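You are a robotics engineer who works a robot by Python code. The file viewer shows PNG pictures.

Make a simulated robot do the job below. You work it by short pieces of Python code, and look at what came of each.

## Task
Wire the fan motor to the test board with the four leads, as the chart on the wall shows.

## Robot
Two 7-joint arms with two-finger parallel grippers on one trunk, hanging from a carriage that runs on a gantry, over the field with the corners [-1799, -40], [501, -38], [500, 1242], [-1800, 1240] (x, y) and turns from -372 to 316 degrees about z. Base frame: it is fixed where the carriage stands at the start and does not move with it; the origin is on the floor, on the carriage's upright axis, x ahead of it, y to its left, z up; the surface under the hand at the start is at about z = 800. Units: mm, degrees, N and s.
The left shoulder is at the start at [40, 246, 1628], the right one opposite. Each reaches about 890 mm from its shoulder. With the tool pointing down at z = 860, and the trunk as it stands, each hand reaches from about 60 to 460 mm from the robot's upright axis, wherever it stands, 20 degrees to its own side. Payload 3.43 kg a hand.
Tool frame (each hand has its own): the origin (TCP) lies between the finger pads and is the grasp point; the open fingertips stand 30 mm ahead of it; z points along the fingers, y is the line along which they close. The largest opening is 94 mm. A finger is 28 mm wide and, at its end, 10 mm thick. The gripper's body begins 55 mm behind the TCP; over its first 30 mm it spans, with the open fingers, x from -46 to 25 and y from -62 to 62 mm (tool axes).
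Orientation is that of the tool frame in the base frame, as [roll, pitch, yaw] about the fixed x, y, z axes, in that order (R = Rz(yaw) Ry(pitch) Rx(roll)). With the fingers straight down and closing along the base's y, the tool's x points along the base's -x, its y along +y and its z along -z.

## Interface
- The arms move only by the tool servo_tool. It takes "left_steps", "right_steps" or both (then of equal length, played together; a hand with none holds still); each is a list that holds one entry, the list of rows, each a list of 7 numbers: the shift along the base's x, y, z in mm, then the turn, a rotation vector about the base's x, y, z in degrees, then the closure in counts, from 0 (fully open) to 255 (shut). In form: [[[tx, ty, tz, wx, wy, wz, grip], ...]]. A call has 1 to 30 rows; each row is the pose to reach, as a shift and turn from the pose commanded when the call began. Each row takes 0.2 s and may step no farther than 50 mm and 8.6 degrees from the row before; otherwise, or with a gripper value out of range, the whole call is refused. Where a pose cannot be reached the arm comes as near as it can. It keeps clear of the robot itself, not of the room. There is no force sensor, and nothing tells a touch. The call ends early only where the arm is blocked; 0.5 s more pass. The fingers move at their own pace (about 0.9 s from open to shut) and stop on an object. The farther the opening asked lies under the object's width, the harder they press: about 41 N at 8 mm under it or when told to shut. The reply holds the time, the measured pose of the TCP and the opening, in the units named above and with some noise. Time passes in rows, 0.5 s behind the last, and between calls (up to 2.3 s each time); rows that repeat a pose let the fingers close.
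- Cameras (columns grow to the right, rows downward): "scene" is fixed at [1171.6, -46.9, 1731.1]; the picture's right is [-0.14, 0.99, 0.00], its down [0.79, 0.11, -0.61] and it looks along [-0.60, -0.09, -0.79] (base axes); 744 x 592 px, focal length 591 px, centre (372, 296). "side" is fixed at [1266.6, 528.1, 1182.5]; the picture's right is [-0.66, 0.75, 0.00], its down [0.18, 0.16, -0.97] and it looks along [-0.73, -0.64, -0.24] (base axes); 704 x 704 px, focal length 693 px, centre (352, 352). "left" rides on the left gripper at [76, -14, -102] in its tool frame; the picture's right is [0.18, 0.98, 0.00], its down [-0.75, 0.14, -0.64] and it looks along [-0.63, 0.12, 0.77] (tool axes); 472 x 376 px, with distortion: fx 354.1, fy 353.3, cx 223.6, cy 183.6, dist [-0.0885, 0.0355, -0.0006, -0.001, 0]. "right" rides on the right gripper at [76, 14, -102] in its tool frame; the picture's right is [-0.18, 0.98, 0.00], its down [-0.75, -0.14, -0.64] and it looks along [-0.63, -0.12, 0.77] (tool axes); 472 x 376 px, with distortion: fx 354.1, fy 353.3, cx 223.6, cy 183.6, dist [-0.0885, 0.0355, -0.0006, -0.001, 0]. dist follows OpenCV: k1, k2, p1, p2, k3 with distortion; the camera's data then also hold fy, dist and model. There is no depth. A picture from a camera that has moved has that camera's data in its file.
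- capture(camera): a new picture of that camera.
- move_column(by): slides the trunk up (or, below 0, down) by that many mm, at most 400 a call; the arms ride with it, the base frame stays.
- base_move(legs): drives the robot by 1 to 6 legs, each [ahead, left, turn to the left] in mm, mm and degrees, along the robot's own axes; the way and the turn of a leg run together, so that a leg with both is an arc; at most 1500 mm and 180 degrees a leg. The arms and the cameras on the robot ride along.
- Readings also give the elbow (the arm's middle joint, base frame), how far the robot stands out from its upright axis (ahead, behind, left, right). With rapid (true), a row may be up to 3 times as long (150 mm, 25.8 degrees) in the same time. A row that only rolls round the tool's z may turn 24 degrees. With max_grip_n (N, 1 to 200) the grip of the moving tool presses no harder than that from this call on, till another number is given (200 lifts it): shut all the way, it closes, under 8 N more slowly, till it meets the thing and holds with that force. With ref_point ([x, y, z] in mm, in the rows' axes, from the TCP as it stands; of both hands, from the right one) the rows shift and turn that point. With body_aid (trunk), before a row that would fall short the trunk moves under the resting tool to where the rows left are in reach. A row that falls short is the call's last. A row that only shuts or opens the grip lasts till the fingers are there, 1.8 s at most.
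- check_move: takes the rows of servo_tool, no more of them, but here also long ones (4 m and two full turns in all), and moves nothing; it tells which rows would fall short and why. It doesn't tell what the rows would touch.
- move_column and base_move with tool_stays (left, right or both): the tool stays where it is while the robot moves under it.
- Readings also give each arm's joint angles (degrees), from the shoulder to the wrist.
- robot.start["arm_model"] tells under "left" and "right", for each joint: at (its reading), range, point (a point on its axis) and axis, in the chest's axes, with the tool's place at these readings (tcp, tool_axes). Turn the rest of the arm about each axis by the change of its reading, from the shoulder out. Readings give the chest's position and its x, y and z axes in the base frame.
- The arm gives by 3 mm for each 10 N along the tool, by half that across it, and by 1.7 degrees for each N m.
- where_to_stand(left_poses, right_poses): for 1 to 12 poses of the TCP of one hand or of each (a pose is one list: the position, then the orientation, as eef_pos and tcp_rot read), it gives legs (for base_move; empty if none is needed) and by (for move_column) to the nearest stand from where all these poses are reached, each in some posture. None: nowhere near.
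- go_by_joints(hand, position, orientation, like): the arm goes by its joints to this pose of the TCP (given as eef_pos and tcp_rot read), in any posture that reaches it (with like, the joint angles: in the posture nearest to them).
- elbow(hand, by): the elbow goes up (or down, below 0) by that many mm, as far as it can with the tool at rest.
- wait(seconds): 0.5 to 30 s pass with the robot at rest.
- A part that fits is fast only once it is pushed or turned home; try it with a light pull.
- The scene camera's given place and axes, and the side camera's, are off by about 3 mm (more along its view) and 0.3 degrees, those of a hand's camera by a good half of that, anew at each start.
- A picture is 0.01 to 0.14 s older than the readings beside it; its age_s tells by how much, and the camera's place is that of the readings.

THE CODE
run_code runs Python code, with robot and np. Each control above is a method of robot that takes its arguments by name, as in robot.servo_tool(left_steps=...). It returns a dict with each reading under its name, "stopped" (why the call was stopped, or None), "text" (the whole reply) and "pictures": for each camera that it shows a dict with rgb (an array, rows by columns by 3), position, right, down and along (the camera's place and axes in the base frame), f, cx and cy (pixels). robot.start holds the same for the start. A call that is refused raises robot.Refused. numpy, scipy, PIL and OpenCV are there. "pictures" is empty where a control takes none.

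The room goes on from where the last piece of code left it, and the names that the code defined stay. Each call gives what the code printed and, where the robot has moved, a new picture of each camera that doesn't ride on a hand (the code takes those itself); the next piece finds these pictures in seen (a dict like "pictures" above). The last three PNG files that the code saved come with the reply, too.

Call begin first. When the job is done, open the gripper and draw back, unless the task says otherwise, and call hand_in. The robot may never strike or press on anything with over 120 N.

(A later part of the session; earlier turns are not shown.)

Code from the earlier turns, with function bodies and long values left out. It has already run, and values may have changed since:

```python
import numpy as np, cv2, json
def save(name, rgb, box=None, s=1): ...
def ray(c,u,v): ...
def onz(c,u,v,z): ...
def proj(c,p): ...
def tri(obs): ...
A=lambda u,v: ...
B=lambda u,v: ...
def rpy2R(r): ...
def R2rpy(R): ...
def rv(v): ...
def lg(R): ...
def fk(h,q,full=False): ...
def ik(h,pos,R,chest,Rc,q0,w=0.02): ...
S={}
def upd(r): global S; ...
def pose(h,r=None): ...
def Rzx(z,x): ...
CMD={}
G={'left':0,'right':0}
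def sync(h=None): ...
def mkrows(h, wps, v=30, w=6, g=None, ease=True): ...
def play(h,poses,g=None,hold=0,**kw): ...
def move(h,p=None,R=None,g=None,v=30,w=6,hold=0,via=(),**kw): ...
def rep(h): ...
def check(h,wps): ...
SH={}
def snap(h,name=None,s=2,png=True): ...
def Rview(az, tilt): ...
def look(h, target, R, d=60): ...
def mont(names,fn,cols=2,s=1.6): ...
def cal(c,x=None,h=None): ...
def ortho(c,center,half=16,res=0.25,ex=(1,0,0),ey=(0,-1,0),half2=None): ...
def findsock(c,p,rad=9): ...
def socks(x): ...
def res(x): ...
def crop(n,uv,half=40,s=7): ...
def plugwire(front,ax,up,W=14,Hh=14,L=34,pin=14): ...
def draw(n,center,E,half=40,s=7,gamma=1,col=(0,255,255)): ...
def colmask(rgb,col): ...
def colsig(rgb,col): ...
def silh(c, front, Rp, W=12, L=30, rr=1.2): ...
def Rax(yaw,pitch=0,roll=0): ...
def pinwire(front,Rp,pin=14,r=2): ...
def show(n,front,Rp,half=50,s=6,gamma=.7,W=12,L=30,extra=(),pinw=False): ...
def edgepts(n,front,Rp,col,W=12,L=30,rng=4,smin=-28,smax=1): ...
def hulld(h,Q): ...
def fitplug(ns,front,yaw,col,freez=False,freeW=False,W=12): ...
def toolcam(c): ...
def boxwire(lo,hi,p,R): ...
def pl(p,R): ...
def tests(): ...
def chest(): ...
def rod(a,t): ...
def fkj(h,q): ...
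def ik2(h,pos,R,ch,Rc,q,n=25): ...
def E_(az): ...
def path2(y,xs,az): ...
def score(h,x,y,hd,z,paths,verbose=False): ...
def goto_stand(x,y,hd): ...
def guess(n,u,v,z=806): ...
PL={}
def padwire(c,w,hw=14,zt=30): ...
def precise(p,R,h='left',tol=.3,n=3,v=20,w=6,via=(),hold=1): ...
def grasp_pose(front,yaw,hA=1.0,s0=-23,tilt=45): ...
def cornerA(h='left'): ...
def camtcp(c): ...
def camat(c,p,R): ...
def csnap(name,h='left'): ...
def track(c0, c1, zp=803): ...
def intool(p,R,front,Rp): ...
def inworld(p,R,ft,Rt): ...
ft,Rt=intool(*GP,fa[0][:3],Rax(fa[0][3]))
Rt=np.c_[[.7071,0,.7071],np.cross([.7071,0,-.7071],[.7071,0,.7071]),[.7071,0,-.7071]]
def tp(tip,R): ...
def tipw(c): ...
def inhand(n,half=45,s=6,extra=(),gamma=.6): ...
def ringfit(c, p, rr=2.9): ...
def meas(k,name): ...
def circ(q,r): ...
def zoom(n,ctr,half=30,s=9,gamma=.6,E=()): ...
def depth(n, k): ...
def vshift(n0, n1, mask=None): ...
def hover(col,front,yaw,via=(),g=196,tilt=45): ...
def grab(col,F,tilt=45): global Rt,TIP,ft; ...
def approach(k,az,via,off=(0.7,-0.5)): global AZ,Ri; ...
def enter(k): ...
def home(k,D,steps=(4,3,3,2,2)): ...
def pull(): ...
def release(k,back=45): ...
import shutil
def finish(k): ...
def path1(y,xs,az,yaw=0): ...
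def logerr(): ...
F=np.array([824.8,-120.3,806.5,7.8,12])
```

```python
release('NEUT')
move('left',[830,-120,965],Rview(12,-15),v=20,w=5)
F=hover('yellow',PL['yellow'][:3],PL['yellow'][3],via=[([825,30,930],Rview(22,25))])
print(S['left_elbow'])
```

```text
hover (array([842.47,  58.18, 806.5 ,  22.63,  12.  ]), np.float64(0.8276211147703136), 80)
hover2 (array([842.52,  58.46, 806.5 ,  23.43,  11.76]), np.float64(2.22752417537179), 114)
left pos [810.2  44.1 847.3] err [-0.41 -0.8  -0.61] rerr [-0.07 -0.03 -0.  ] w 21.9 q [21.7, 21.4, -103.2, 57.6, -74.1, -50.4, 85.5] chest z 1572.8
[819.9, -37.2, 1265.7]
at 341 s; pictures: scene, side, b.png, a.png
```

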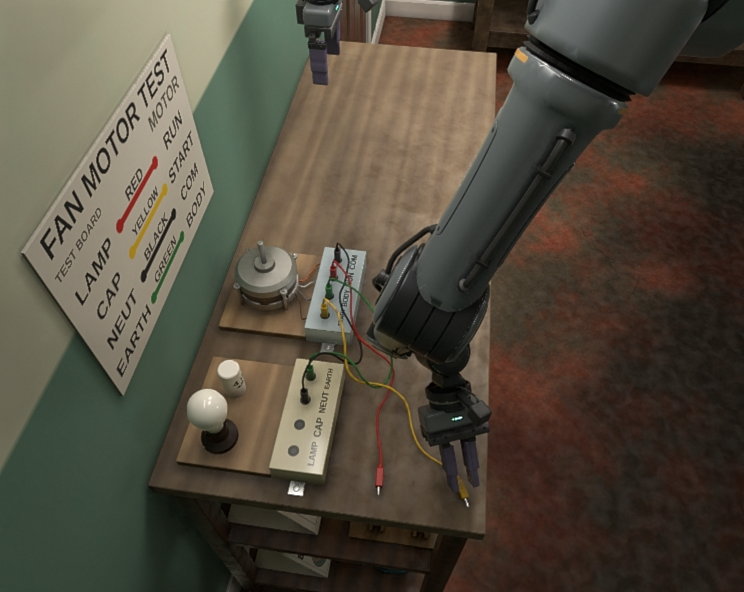

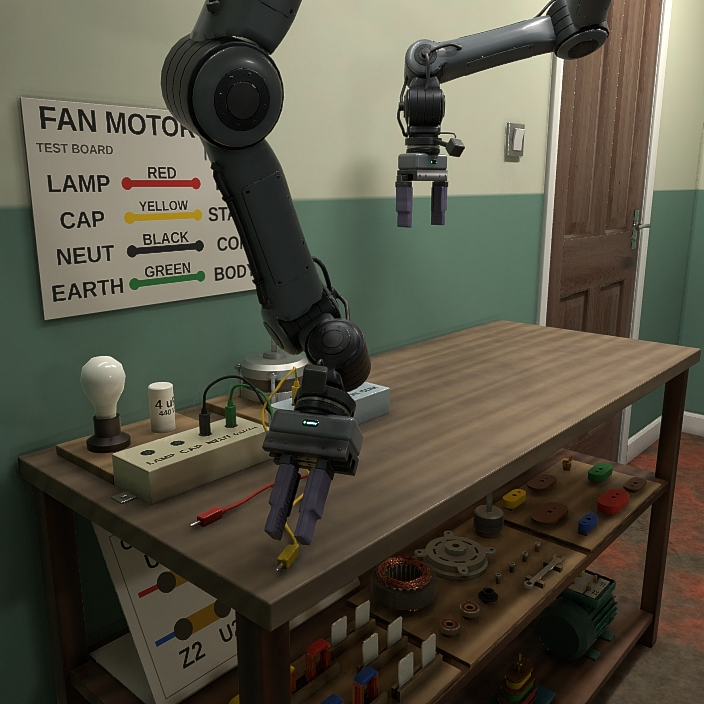

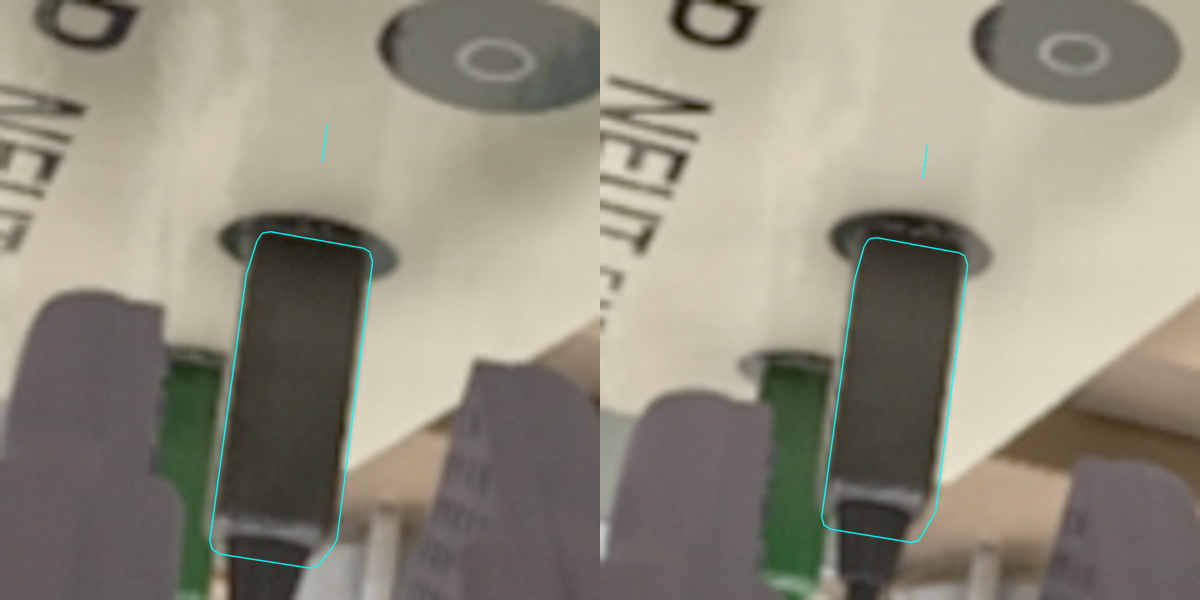

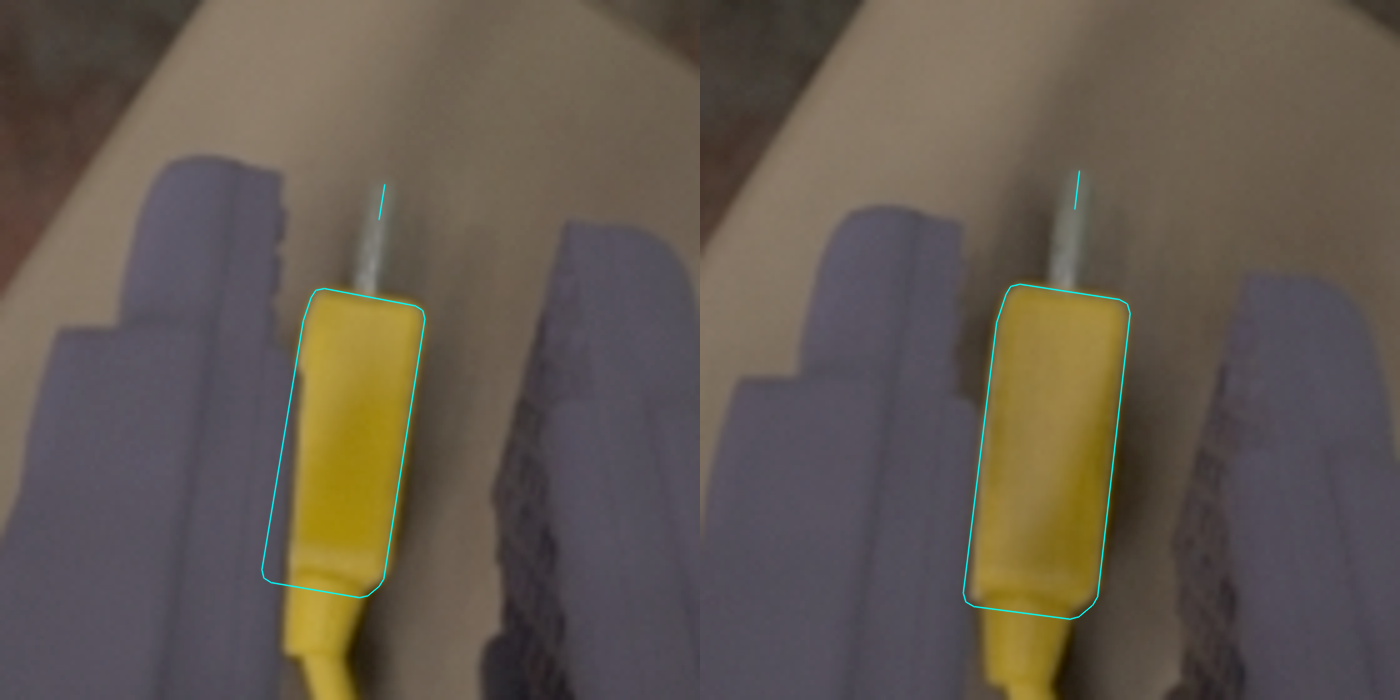

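```python
grab('yellow',F);shutil.copy('a.png','c.png')
assert 9.5<S['left_grip_width']<11.5
approach('CAP',12,[([815,20,875],Rview(22,30)),([780,-90,900],Rview(18,0)),([780,-190,885],Rview(12,-40))],off=(-0.8,0.5))
save('b.png',snap('side')['rgb'],(130,330,400,560),4)
```

```text
G0 (array([842.91,  57.17, 806.  ,  23.14,  11.3 ]), np.float64(0.3118928373545854), 122)
ft [ 5.41  0.   43.47] B above face 3.447115261847467
left pos [810.9  44.2 858.9] err [ 0.23 -0.45  0.99] rerr [-0.06 -0.03  0.2 ] w 10.8 q [21.9, 23.0, -101.6, 60.7, -77.0, -51.0, 88.1] chest z 1572.8
every row is in reach
I0 sock [ 774.44 -217.4   844.8 ] 0.08 49 tip-sock [-1.21  0.04 12.  ] readerr [ 0.24  0.06 -0.46] 10.8
I1 sock [ 775.4  -216.61  844.8 ] 0.07 49 tip-sock [-2.16 -0.75  7.  ] readerr [-0.76 -0.54  2.34] 10.8
(np.float64(-8.113899162607481), array([ 0.02, -0.05]))
J0 sock [ 773.54 -216.99  844.8 ] 0.17 49 tip-sock [-0.32 -0.32  3.  ] readerr [ 0.76 -1.09  0.04] 10.8
(np.float64(-3.1834643426029743), array([ 0.06, -0.2 ]))
left pos [ 800.3 -212.8  896.4] err [ 0.76 -1.09  0.04] rerr [-0.12 -0.13  0.04] w 10.8 q [29.9, 50.8, -96.8, 60.7, -5.8, 34.0, 26.9] chest z 1571.8
at 354 s; pictures: scene, side, c.png, a.png, b.png
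```

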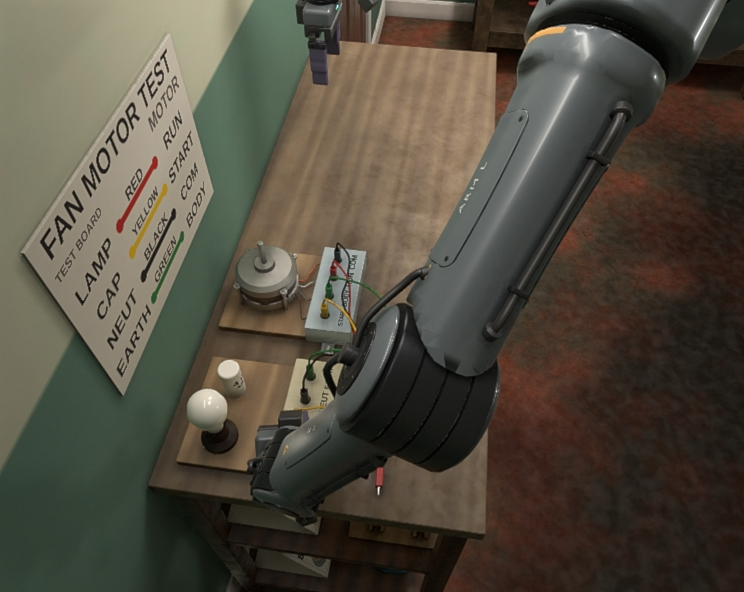

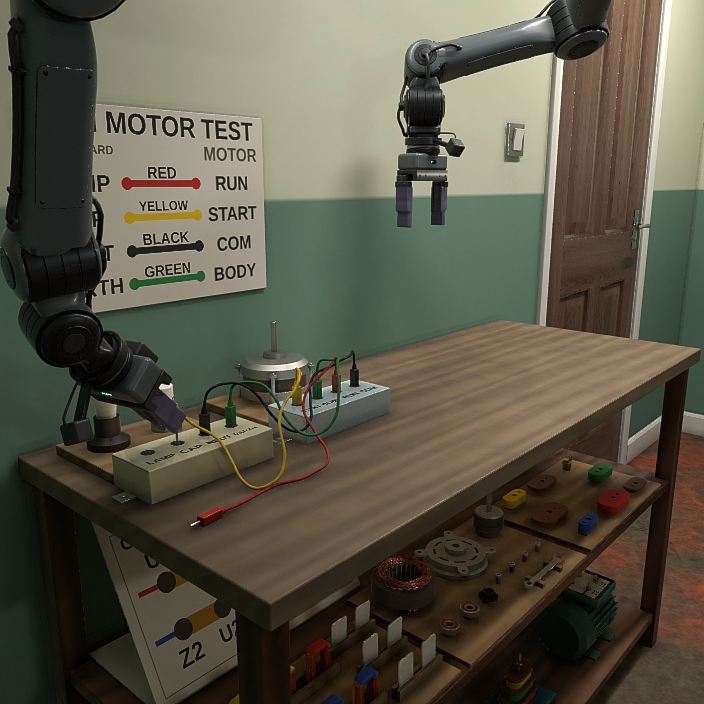

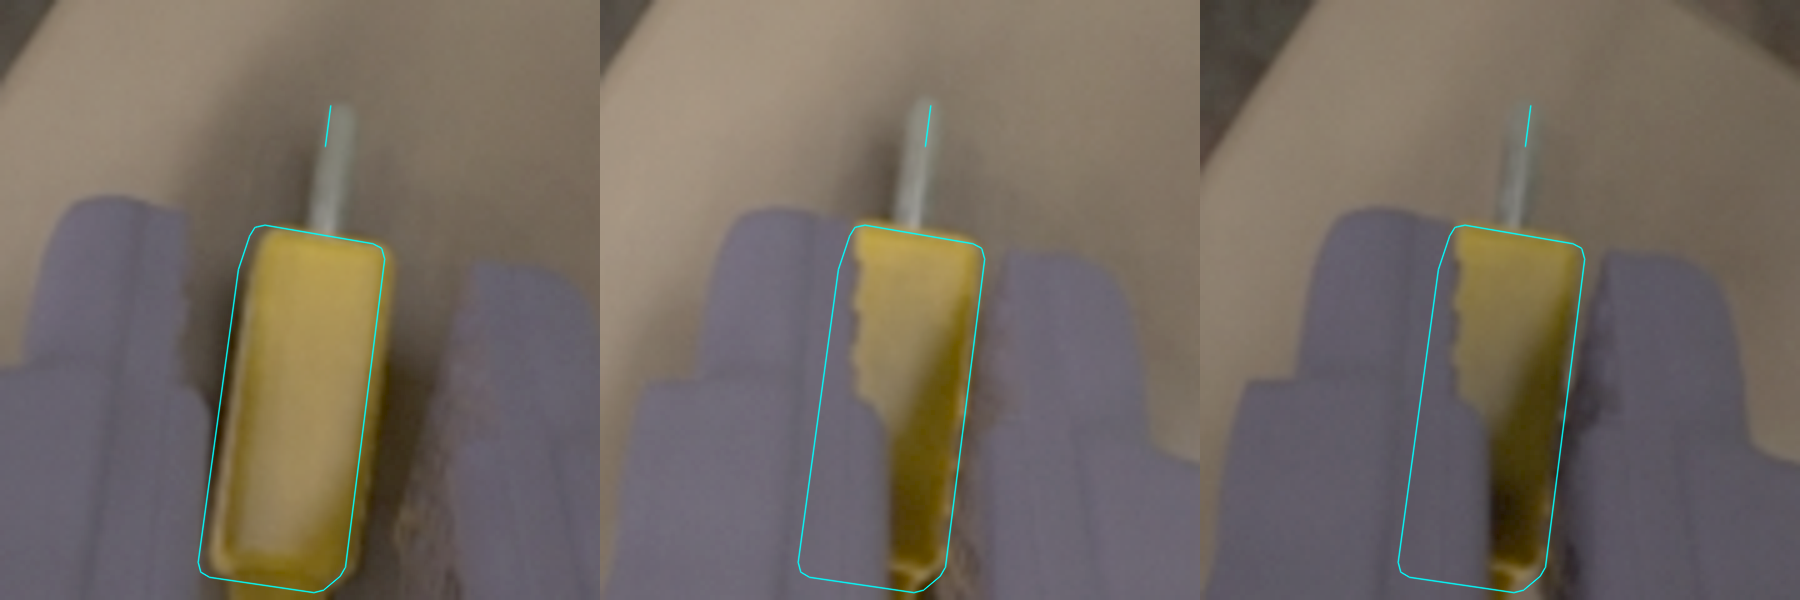

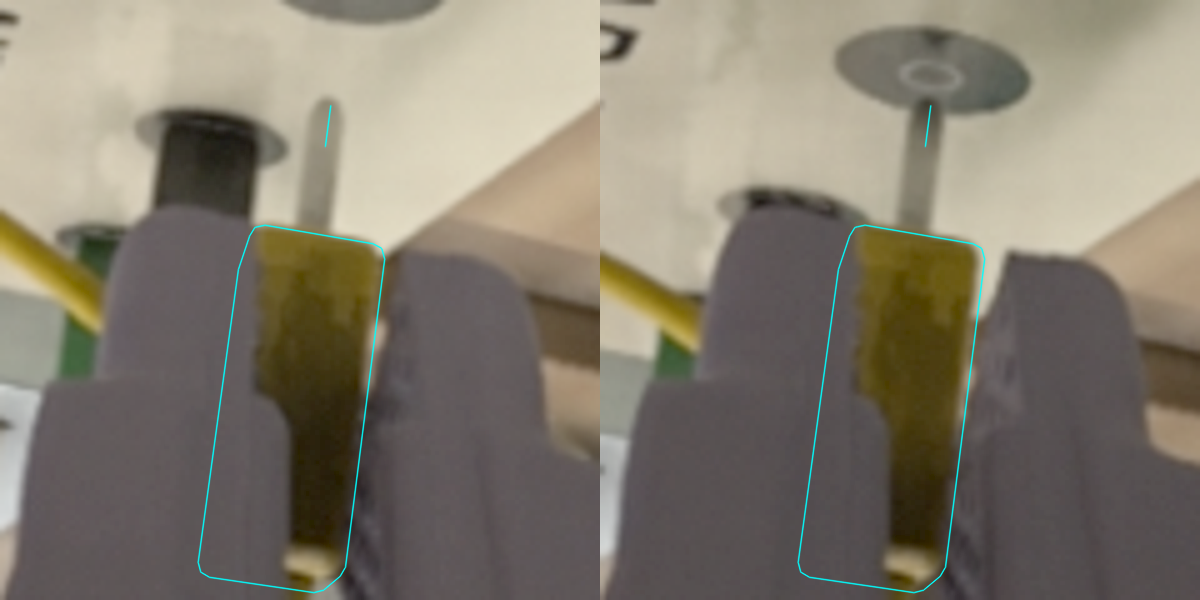

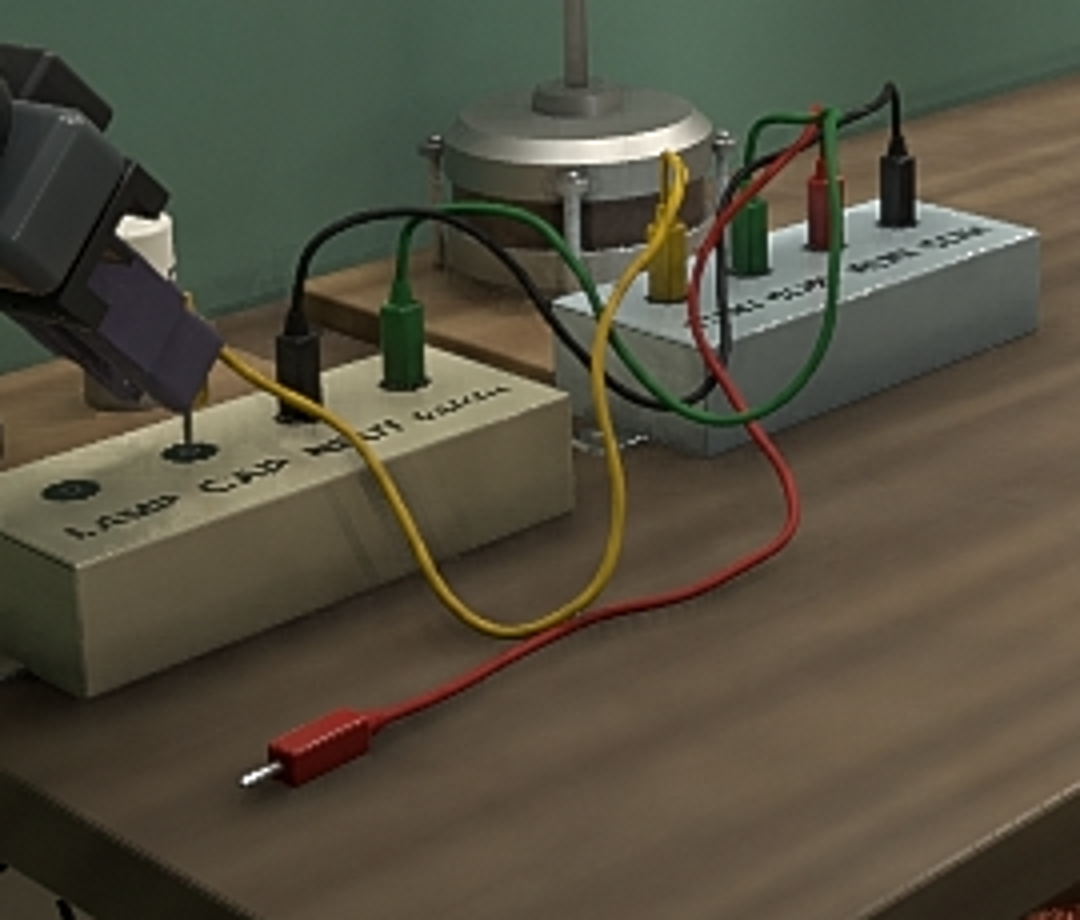

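```python
ft=ft+0.4*Rt[:,0]+[0,-.25,0];TIP=ft+14*Rt[:,0]
move('left',CMD['left'][0]+[0,0,.4]);meas('CAP','J0');print(depth('J0','CAP'))
D=finish('CAP')
```

```text
J0 sock [ 772.9  -217.26  844.8 ] 0.18 49 tip-sock [0.27 0.2  3.  ] readerr [ 0.66 -0.99 -0.26] 10.8
(np.float64(-2.8566219580829966), array([-0.03,  0.1 ]))
J1 sock [ 773.12 -218.4   844.8 ] 0.19 49 tip-sock [0.04 1.34 0.  ] readerr [0.46 0.01 0.14] 10.8
   cmd depth -0.0 seen (np.float64(0.1969649638589317), array([-0.39,  1.2 ]))
J2 sock [ 774.35 -216.8   844.8 ] 0.09 49 tip-sock [-1.18 -0.27 -3.  ] readerr [-0.34 -0.09  0.14] 10.8
   cmd depth 3.0 seen (np.float64(2.4924915114639816), array([-0.03,  0.1 ]))
J3 sock [ 775.64 -216.39  844.8 ] 0.08 49 tip-sock [-2.48 -0.67 -5.5 ] readerr [ 1.16 -0.39  0.34] 10.8
   cmd depth 5.5 seen (np.float64(4.45487238835301), array([-0.03,  0.11]))
cmd 9.5 seen 7.65 (np.float64(3.2), 33) [ 0.26 -1.09  0.44] 10.8
cmd 12.5 seen 9.97 (np.float64(2.32), 36) [ 0.66 -1.49  2.54] 10.8
cmd 15.5 seen 13.11 (np.float64(3.14), 37) [ 1.26 -0.79  2.14] 10.8
cmd 17.5 seen 13.76 (np.float64(0.65), 33) [ 1.36 -0.79  3.64] 10.8
cmd 19.5 seen 13.95 (np.float64(0.19), 29) [0.76 0.11 4.34] 10.8
pull (np.float64(-0.72), 31) [ 0.56 -0.39 -1.96]
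again (np.float64(-0.06), 31) [ 1.36 -0.59  5.34]
at 363 s; pictures: scene, side, c.png, a.png
```

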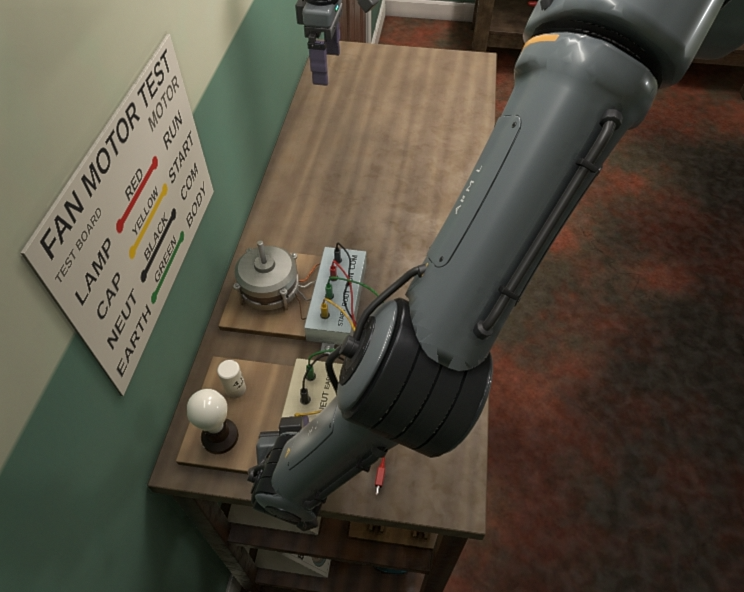

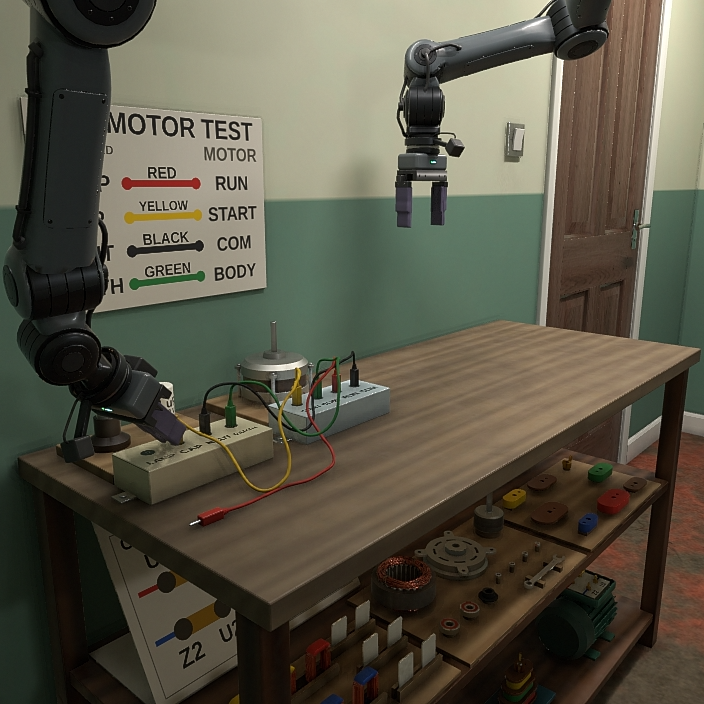

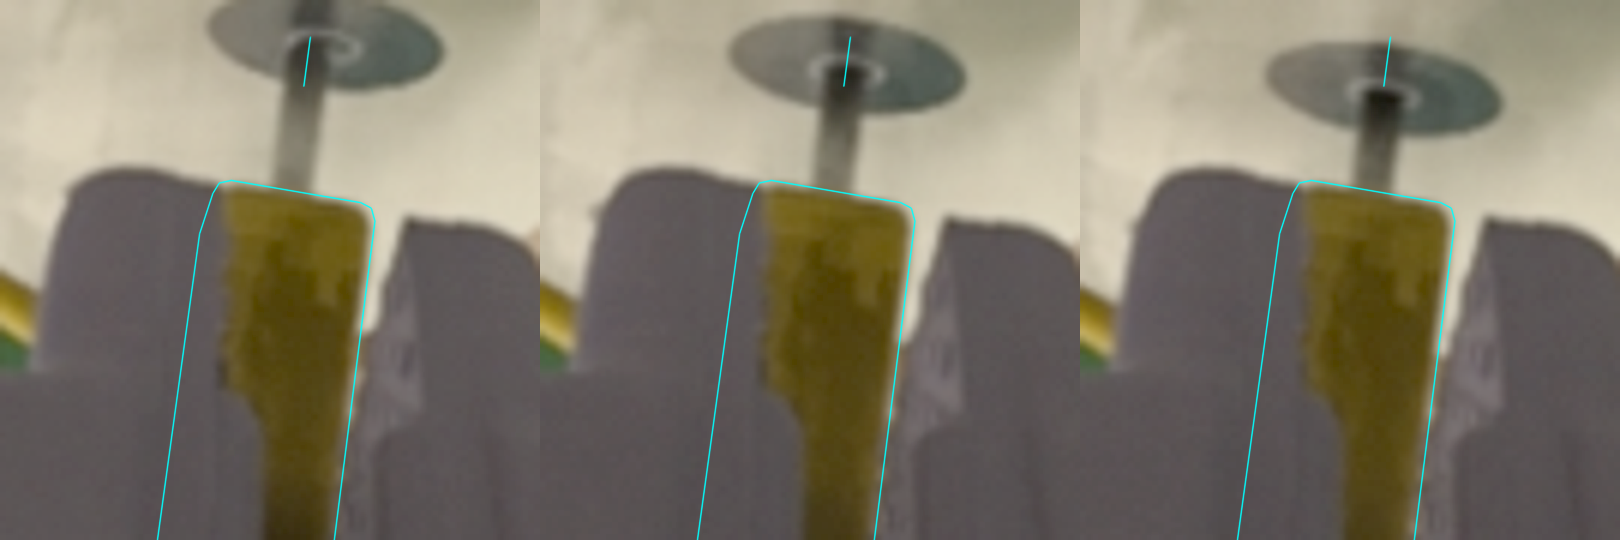

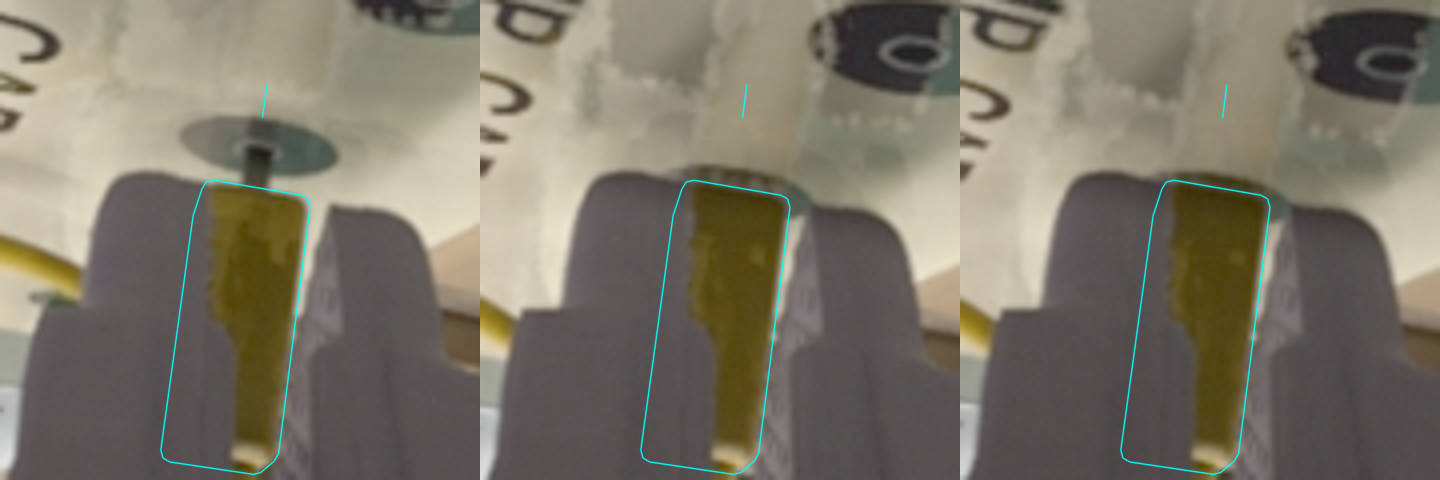

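```python
release('CAP')
G['left']=100
move('left',[860,-130,965],Rview(8,-15),v=20,w=5)
R=Rview(0,25);move('left',look('left',[815,-75,806],R,110),R,v=20,w=5,hold=1);csnap('N1')
f=fitplug(['N1'],PL['red'][:3],-5,'red',W=11.3);print(f)
save('a.png',SH['N1']['rgb'],None,2.2);save('c.png',show('N1',f[0][:3],Rax(f[0][3]),60,6))
```

```text
(array([841.76, -79.74, 806.  ,  -3.59,  11.3 ]), np.float64(0.0932906238746036), 75)
at 372 s; pictures: scene, side, b.png, a.png, c.png
```

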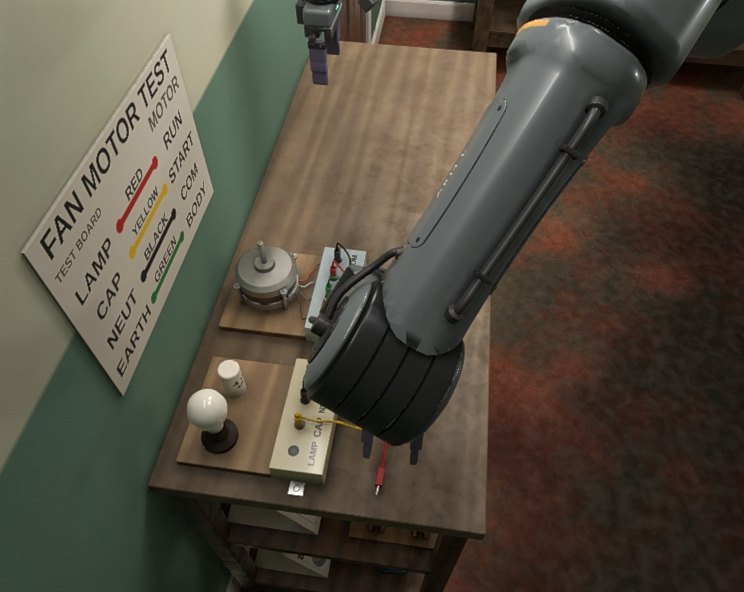

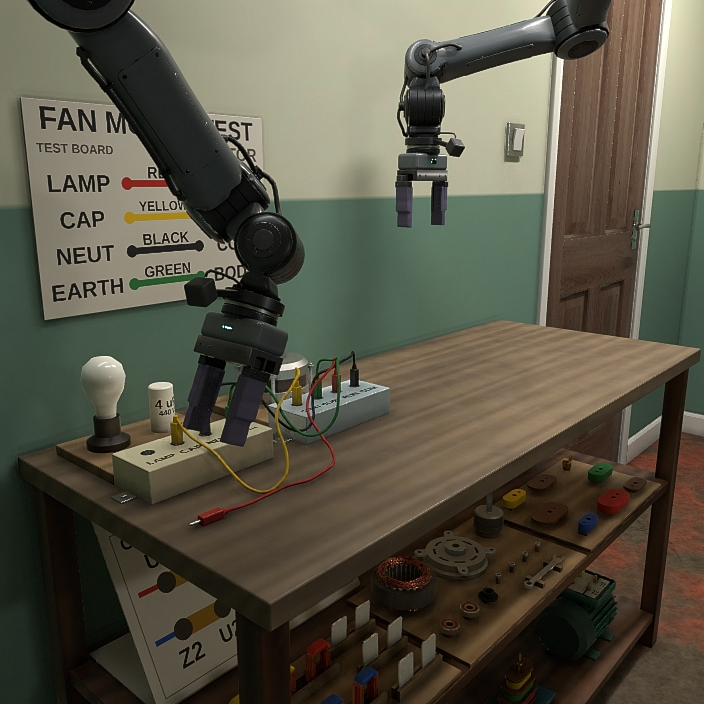

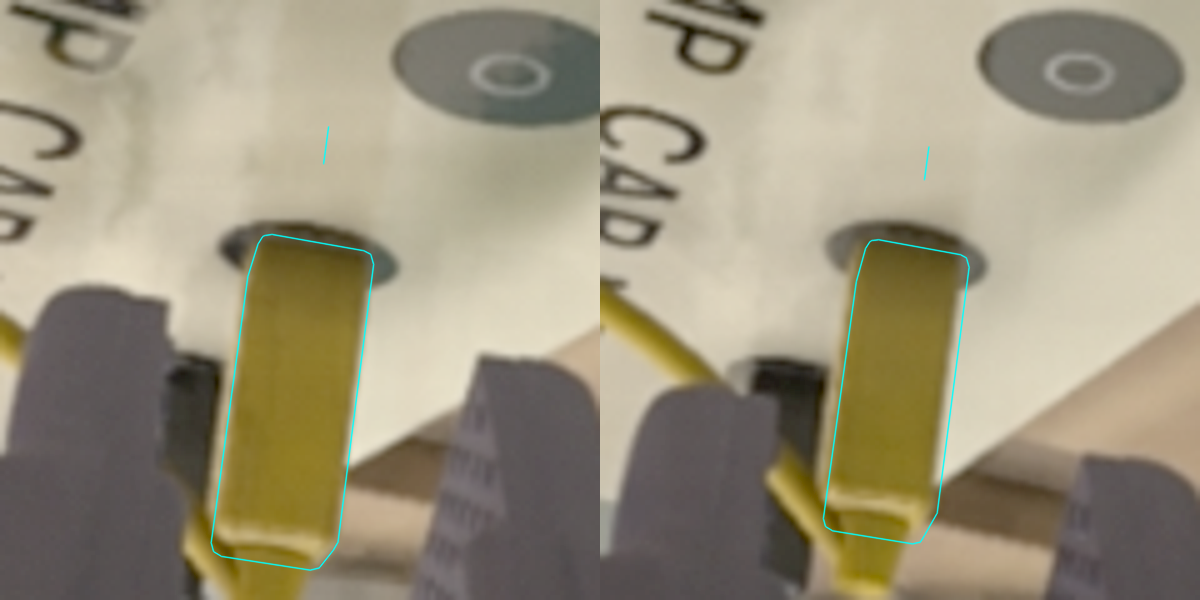

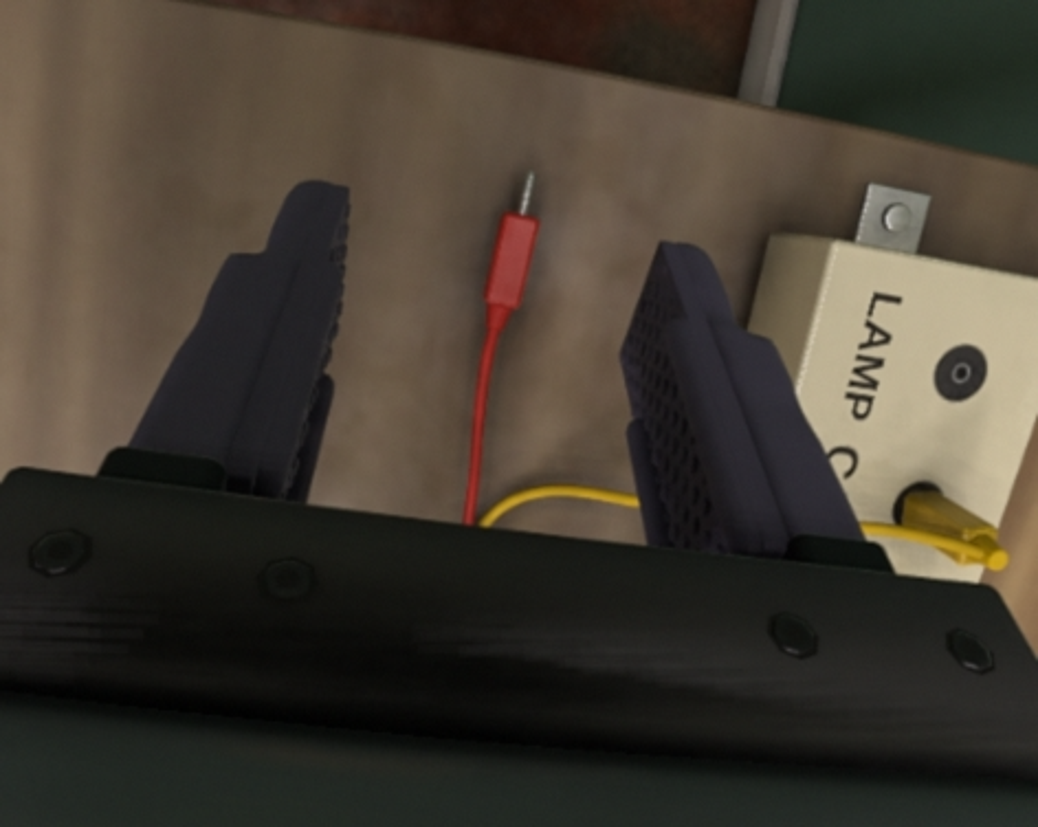

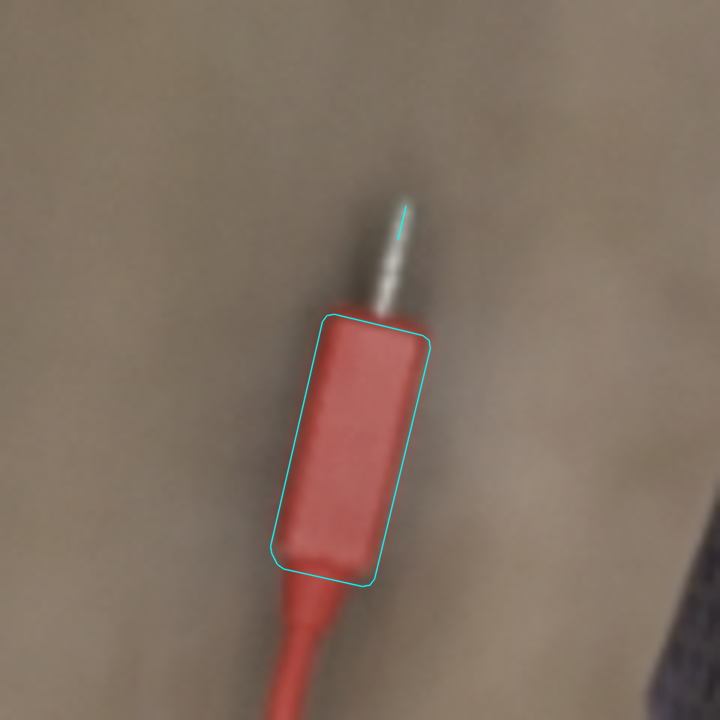

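```python
F=hover('red',f[0][:3]+[.7,0,0],f[0][3]);shutil.copy('a.png','c.png')
assert np.linalg.norm(F[:2]-f[0][:2])<3
grab('red',F)
save('b.png',snap('side')['rgb'],(130,330,400,560),4)
```

```text
hover (array([842.15, -79.63, 806.5 ,  -4.85,  12.  ]), np.float64(0.8576086319706036), 87)
hover2 (array([842.52, -78.39, 806.5 ,  -4.51,  11.97]), np.float64(1.009876960987952), 111)
left pos [807.  -78.  846.4] err [-0.76 -1.29 -1.51] rerr [ 0.06 -0.11  0.42] w 22.0 q [27.9, 19.1, -105.9, 55.0, -66.3, -62.8, 57.1] chest z 1573.1
G0 (array([842.24, -80.13, 806.  ,  -3.55,  11.3 ]), np.float64(0.22181262864262766), 129)
ft [ 5.42  0.   43.48] B above face 3.462620045764947
left pos [806.9 -75.9 857.2] err [-1.02 -0.24 -0.71] rerr [-0.01 -0.1  -0.09] w 10.8 q [27.8, 20.7, -104.2, 58.2, -69.6, -64.7, 59.4] chest z 1573.1
at 378 s; pictures: scene, side, c.png, a.png, b.png
```

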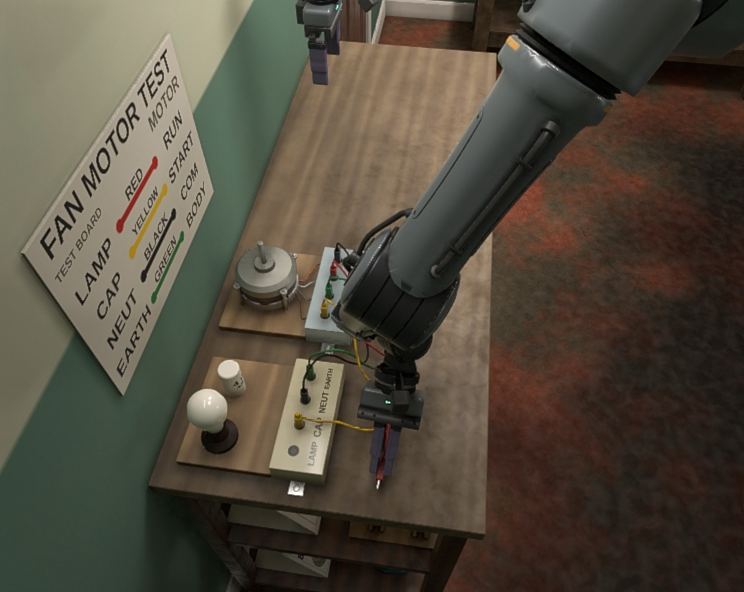

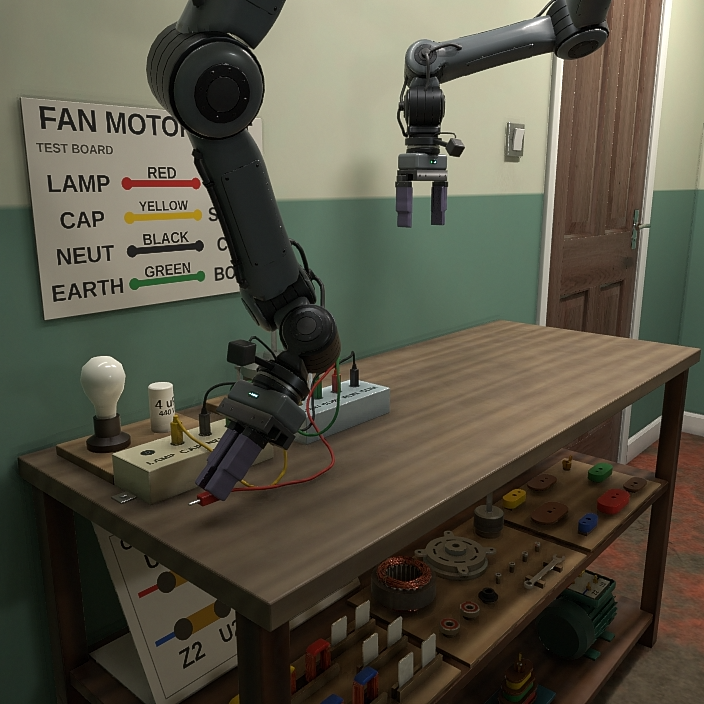

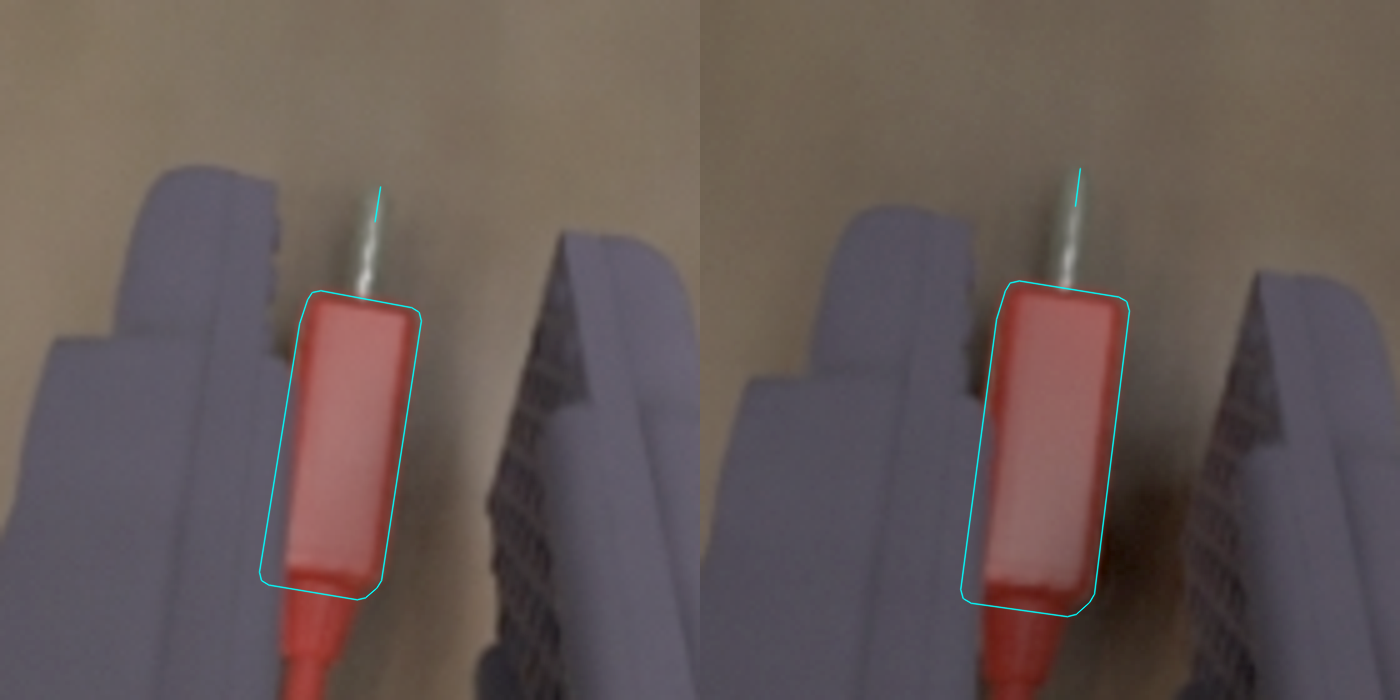

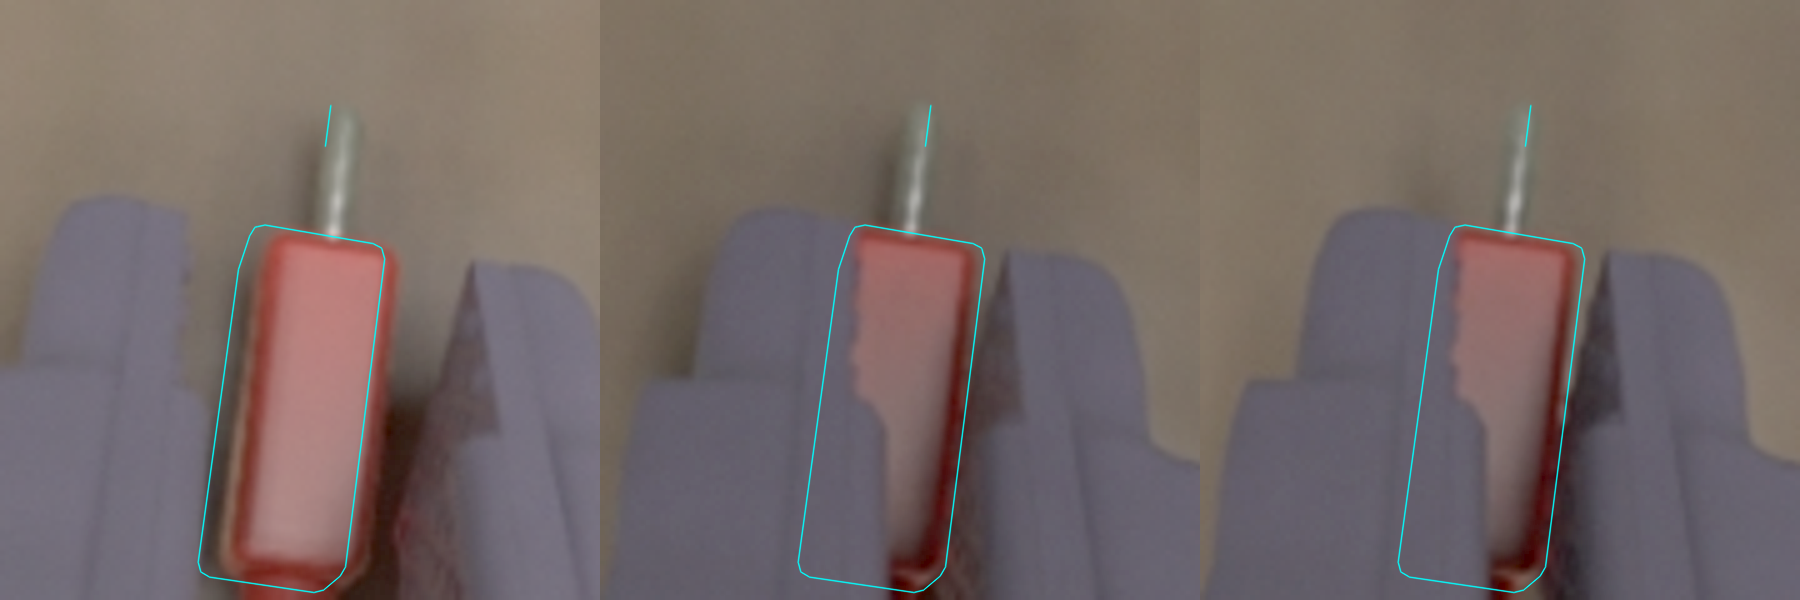

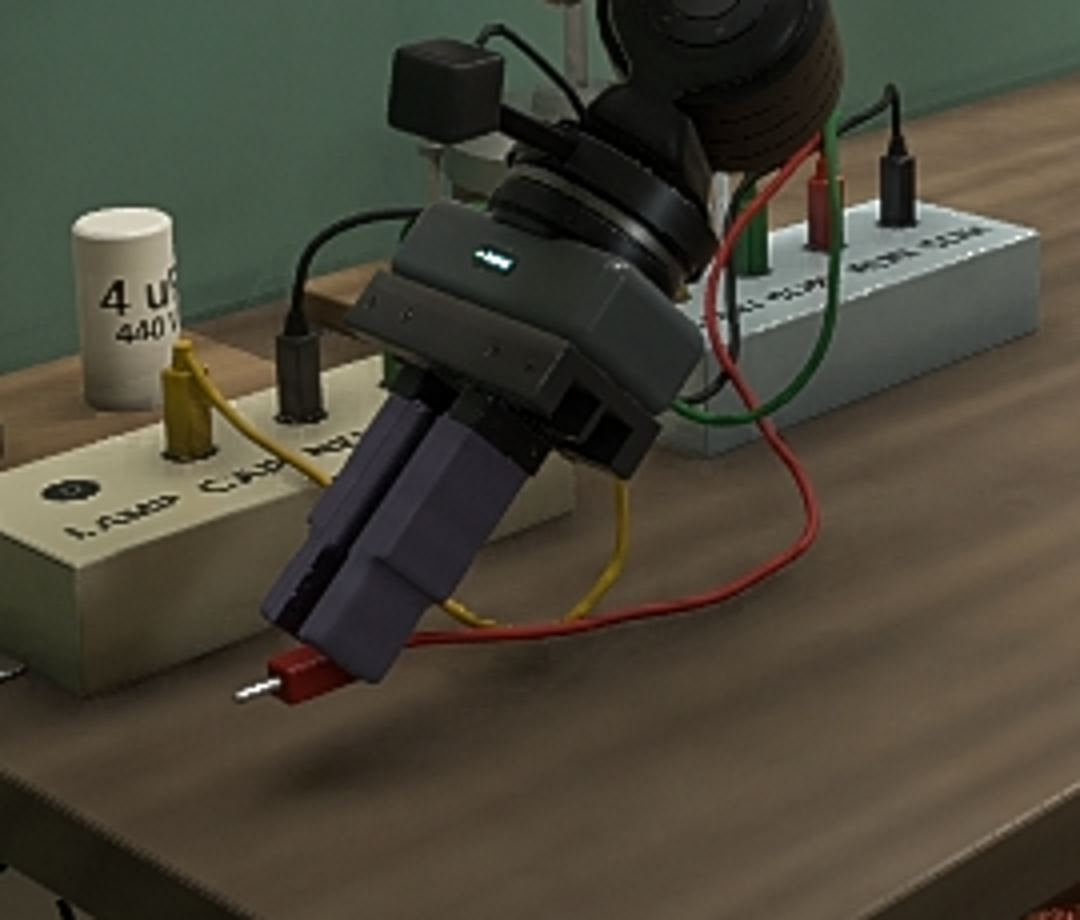

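```python
ft=ft+[0,-.4,0];TIP=ft+14*Rt[:,0]
approach('LAMP',12,[([850,-82,870],Rview(0,30)),([835,-135,890],Rview(8,0)),([825,-198,882],Rview(12,-40))],off=(-0.9,0.6))
save('b.png',snap('side')['rgb'],(100,330,400,560),3.6)
```

```text
every row is in reach
I0 sock [ 818.72 -217.17  844.8 ] 0.08 49 tip-sock [-0.58 -0.04 12.  ] readerr [ 0.66 -0.29 -0.18] 10.5
I1 sock [ 819.03 -216.99  844.8 ] 0.08 49 tip-sock [-0.9  -0.22  7.  ] readerr [ 0.16  0.31 -0.48] 10.5
(np.float64(-7.444469748431402), array([-0.02,  0.06]))
J0 sock [ 820.02 -216.78  844.8 ] 0.08 49 tip-sock [-1.87 -0.49  3.  ] readerr [-0.76 -0.13  0.62] 10.5
(np.float64(-3.887039044650919), array([-0.03,  0.09]))
left pos [ 843.8 -212.2  897. ] err [-0.76 -0.13  0.62] rerr [ 0.12  0.13 -0.14] w 10.5 q [29.5, 50.8, -96.7, 53.6, -6.2, 41.3, 26.0] chest z 1572.8
at 386 s; pictures: scene, side, a.png, b.png
```

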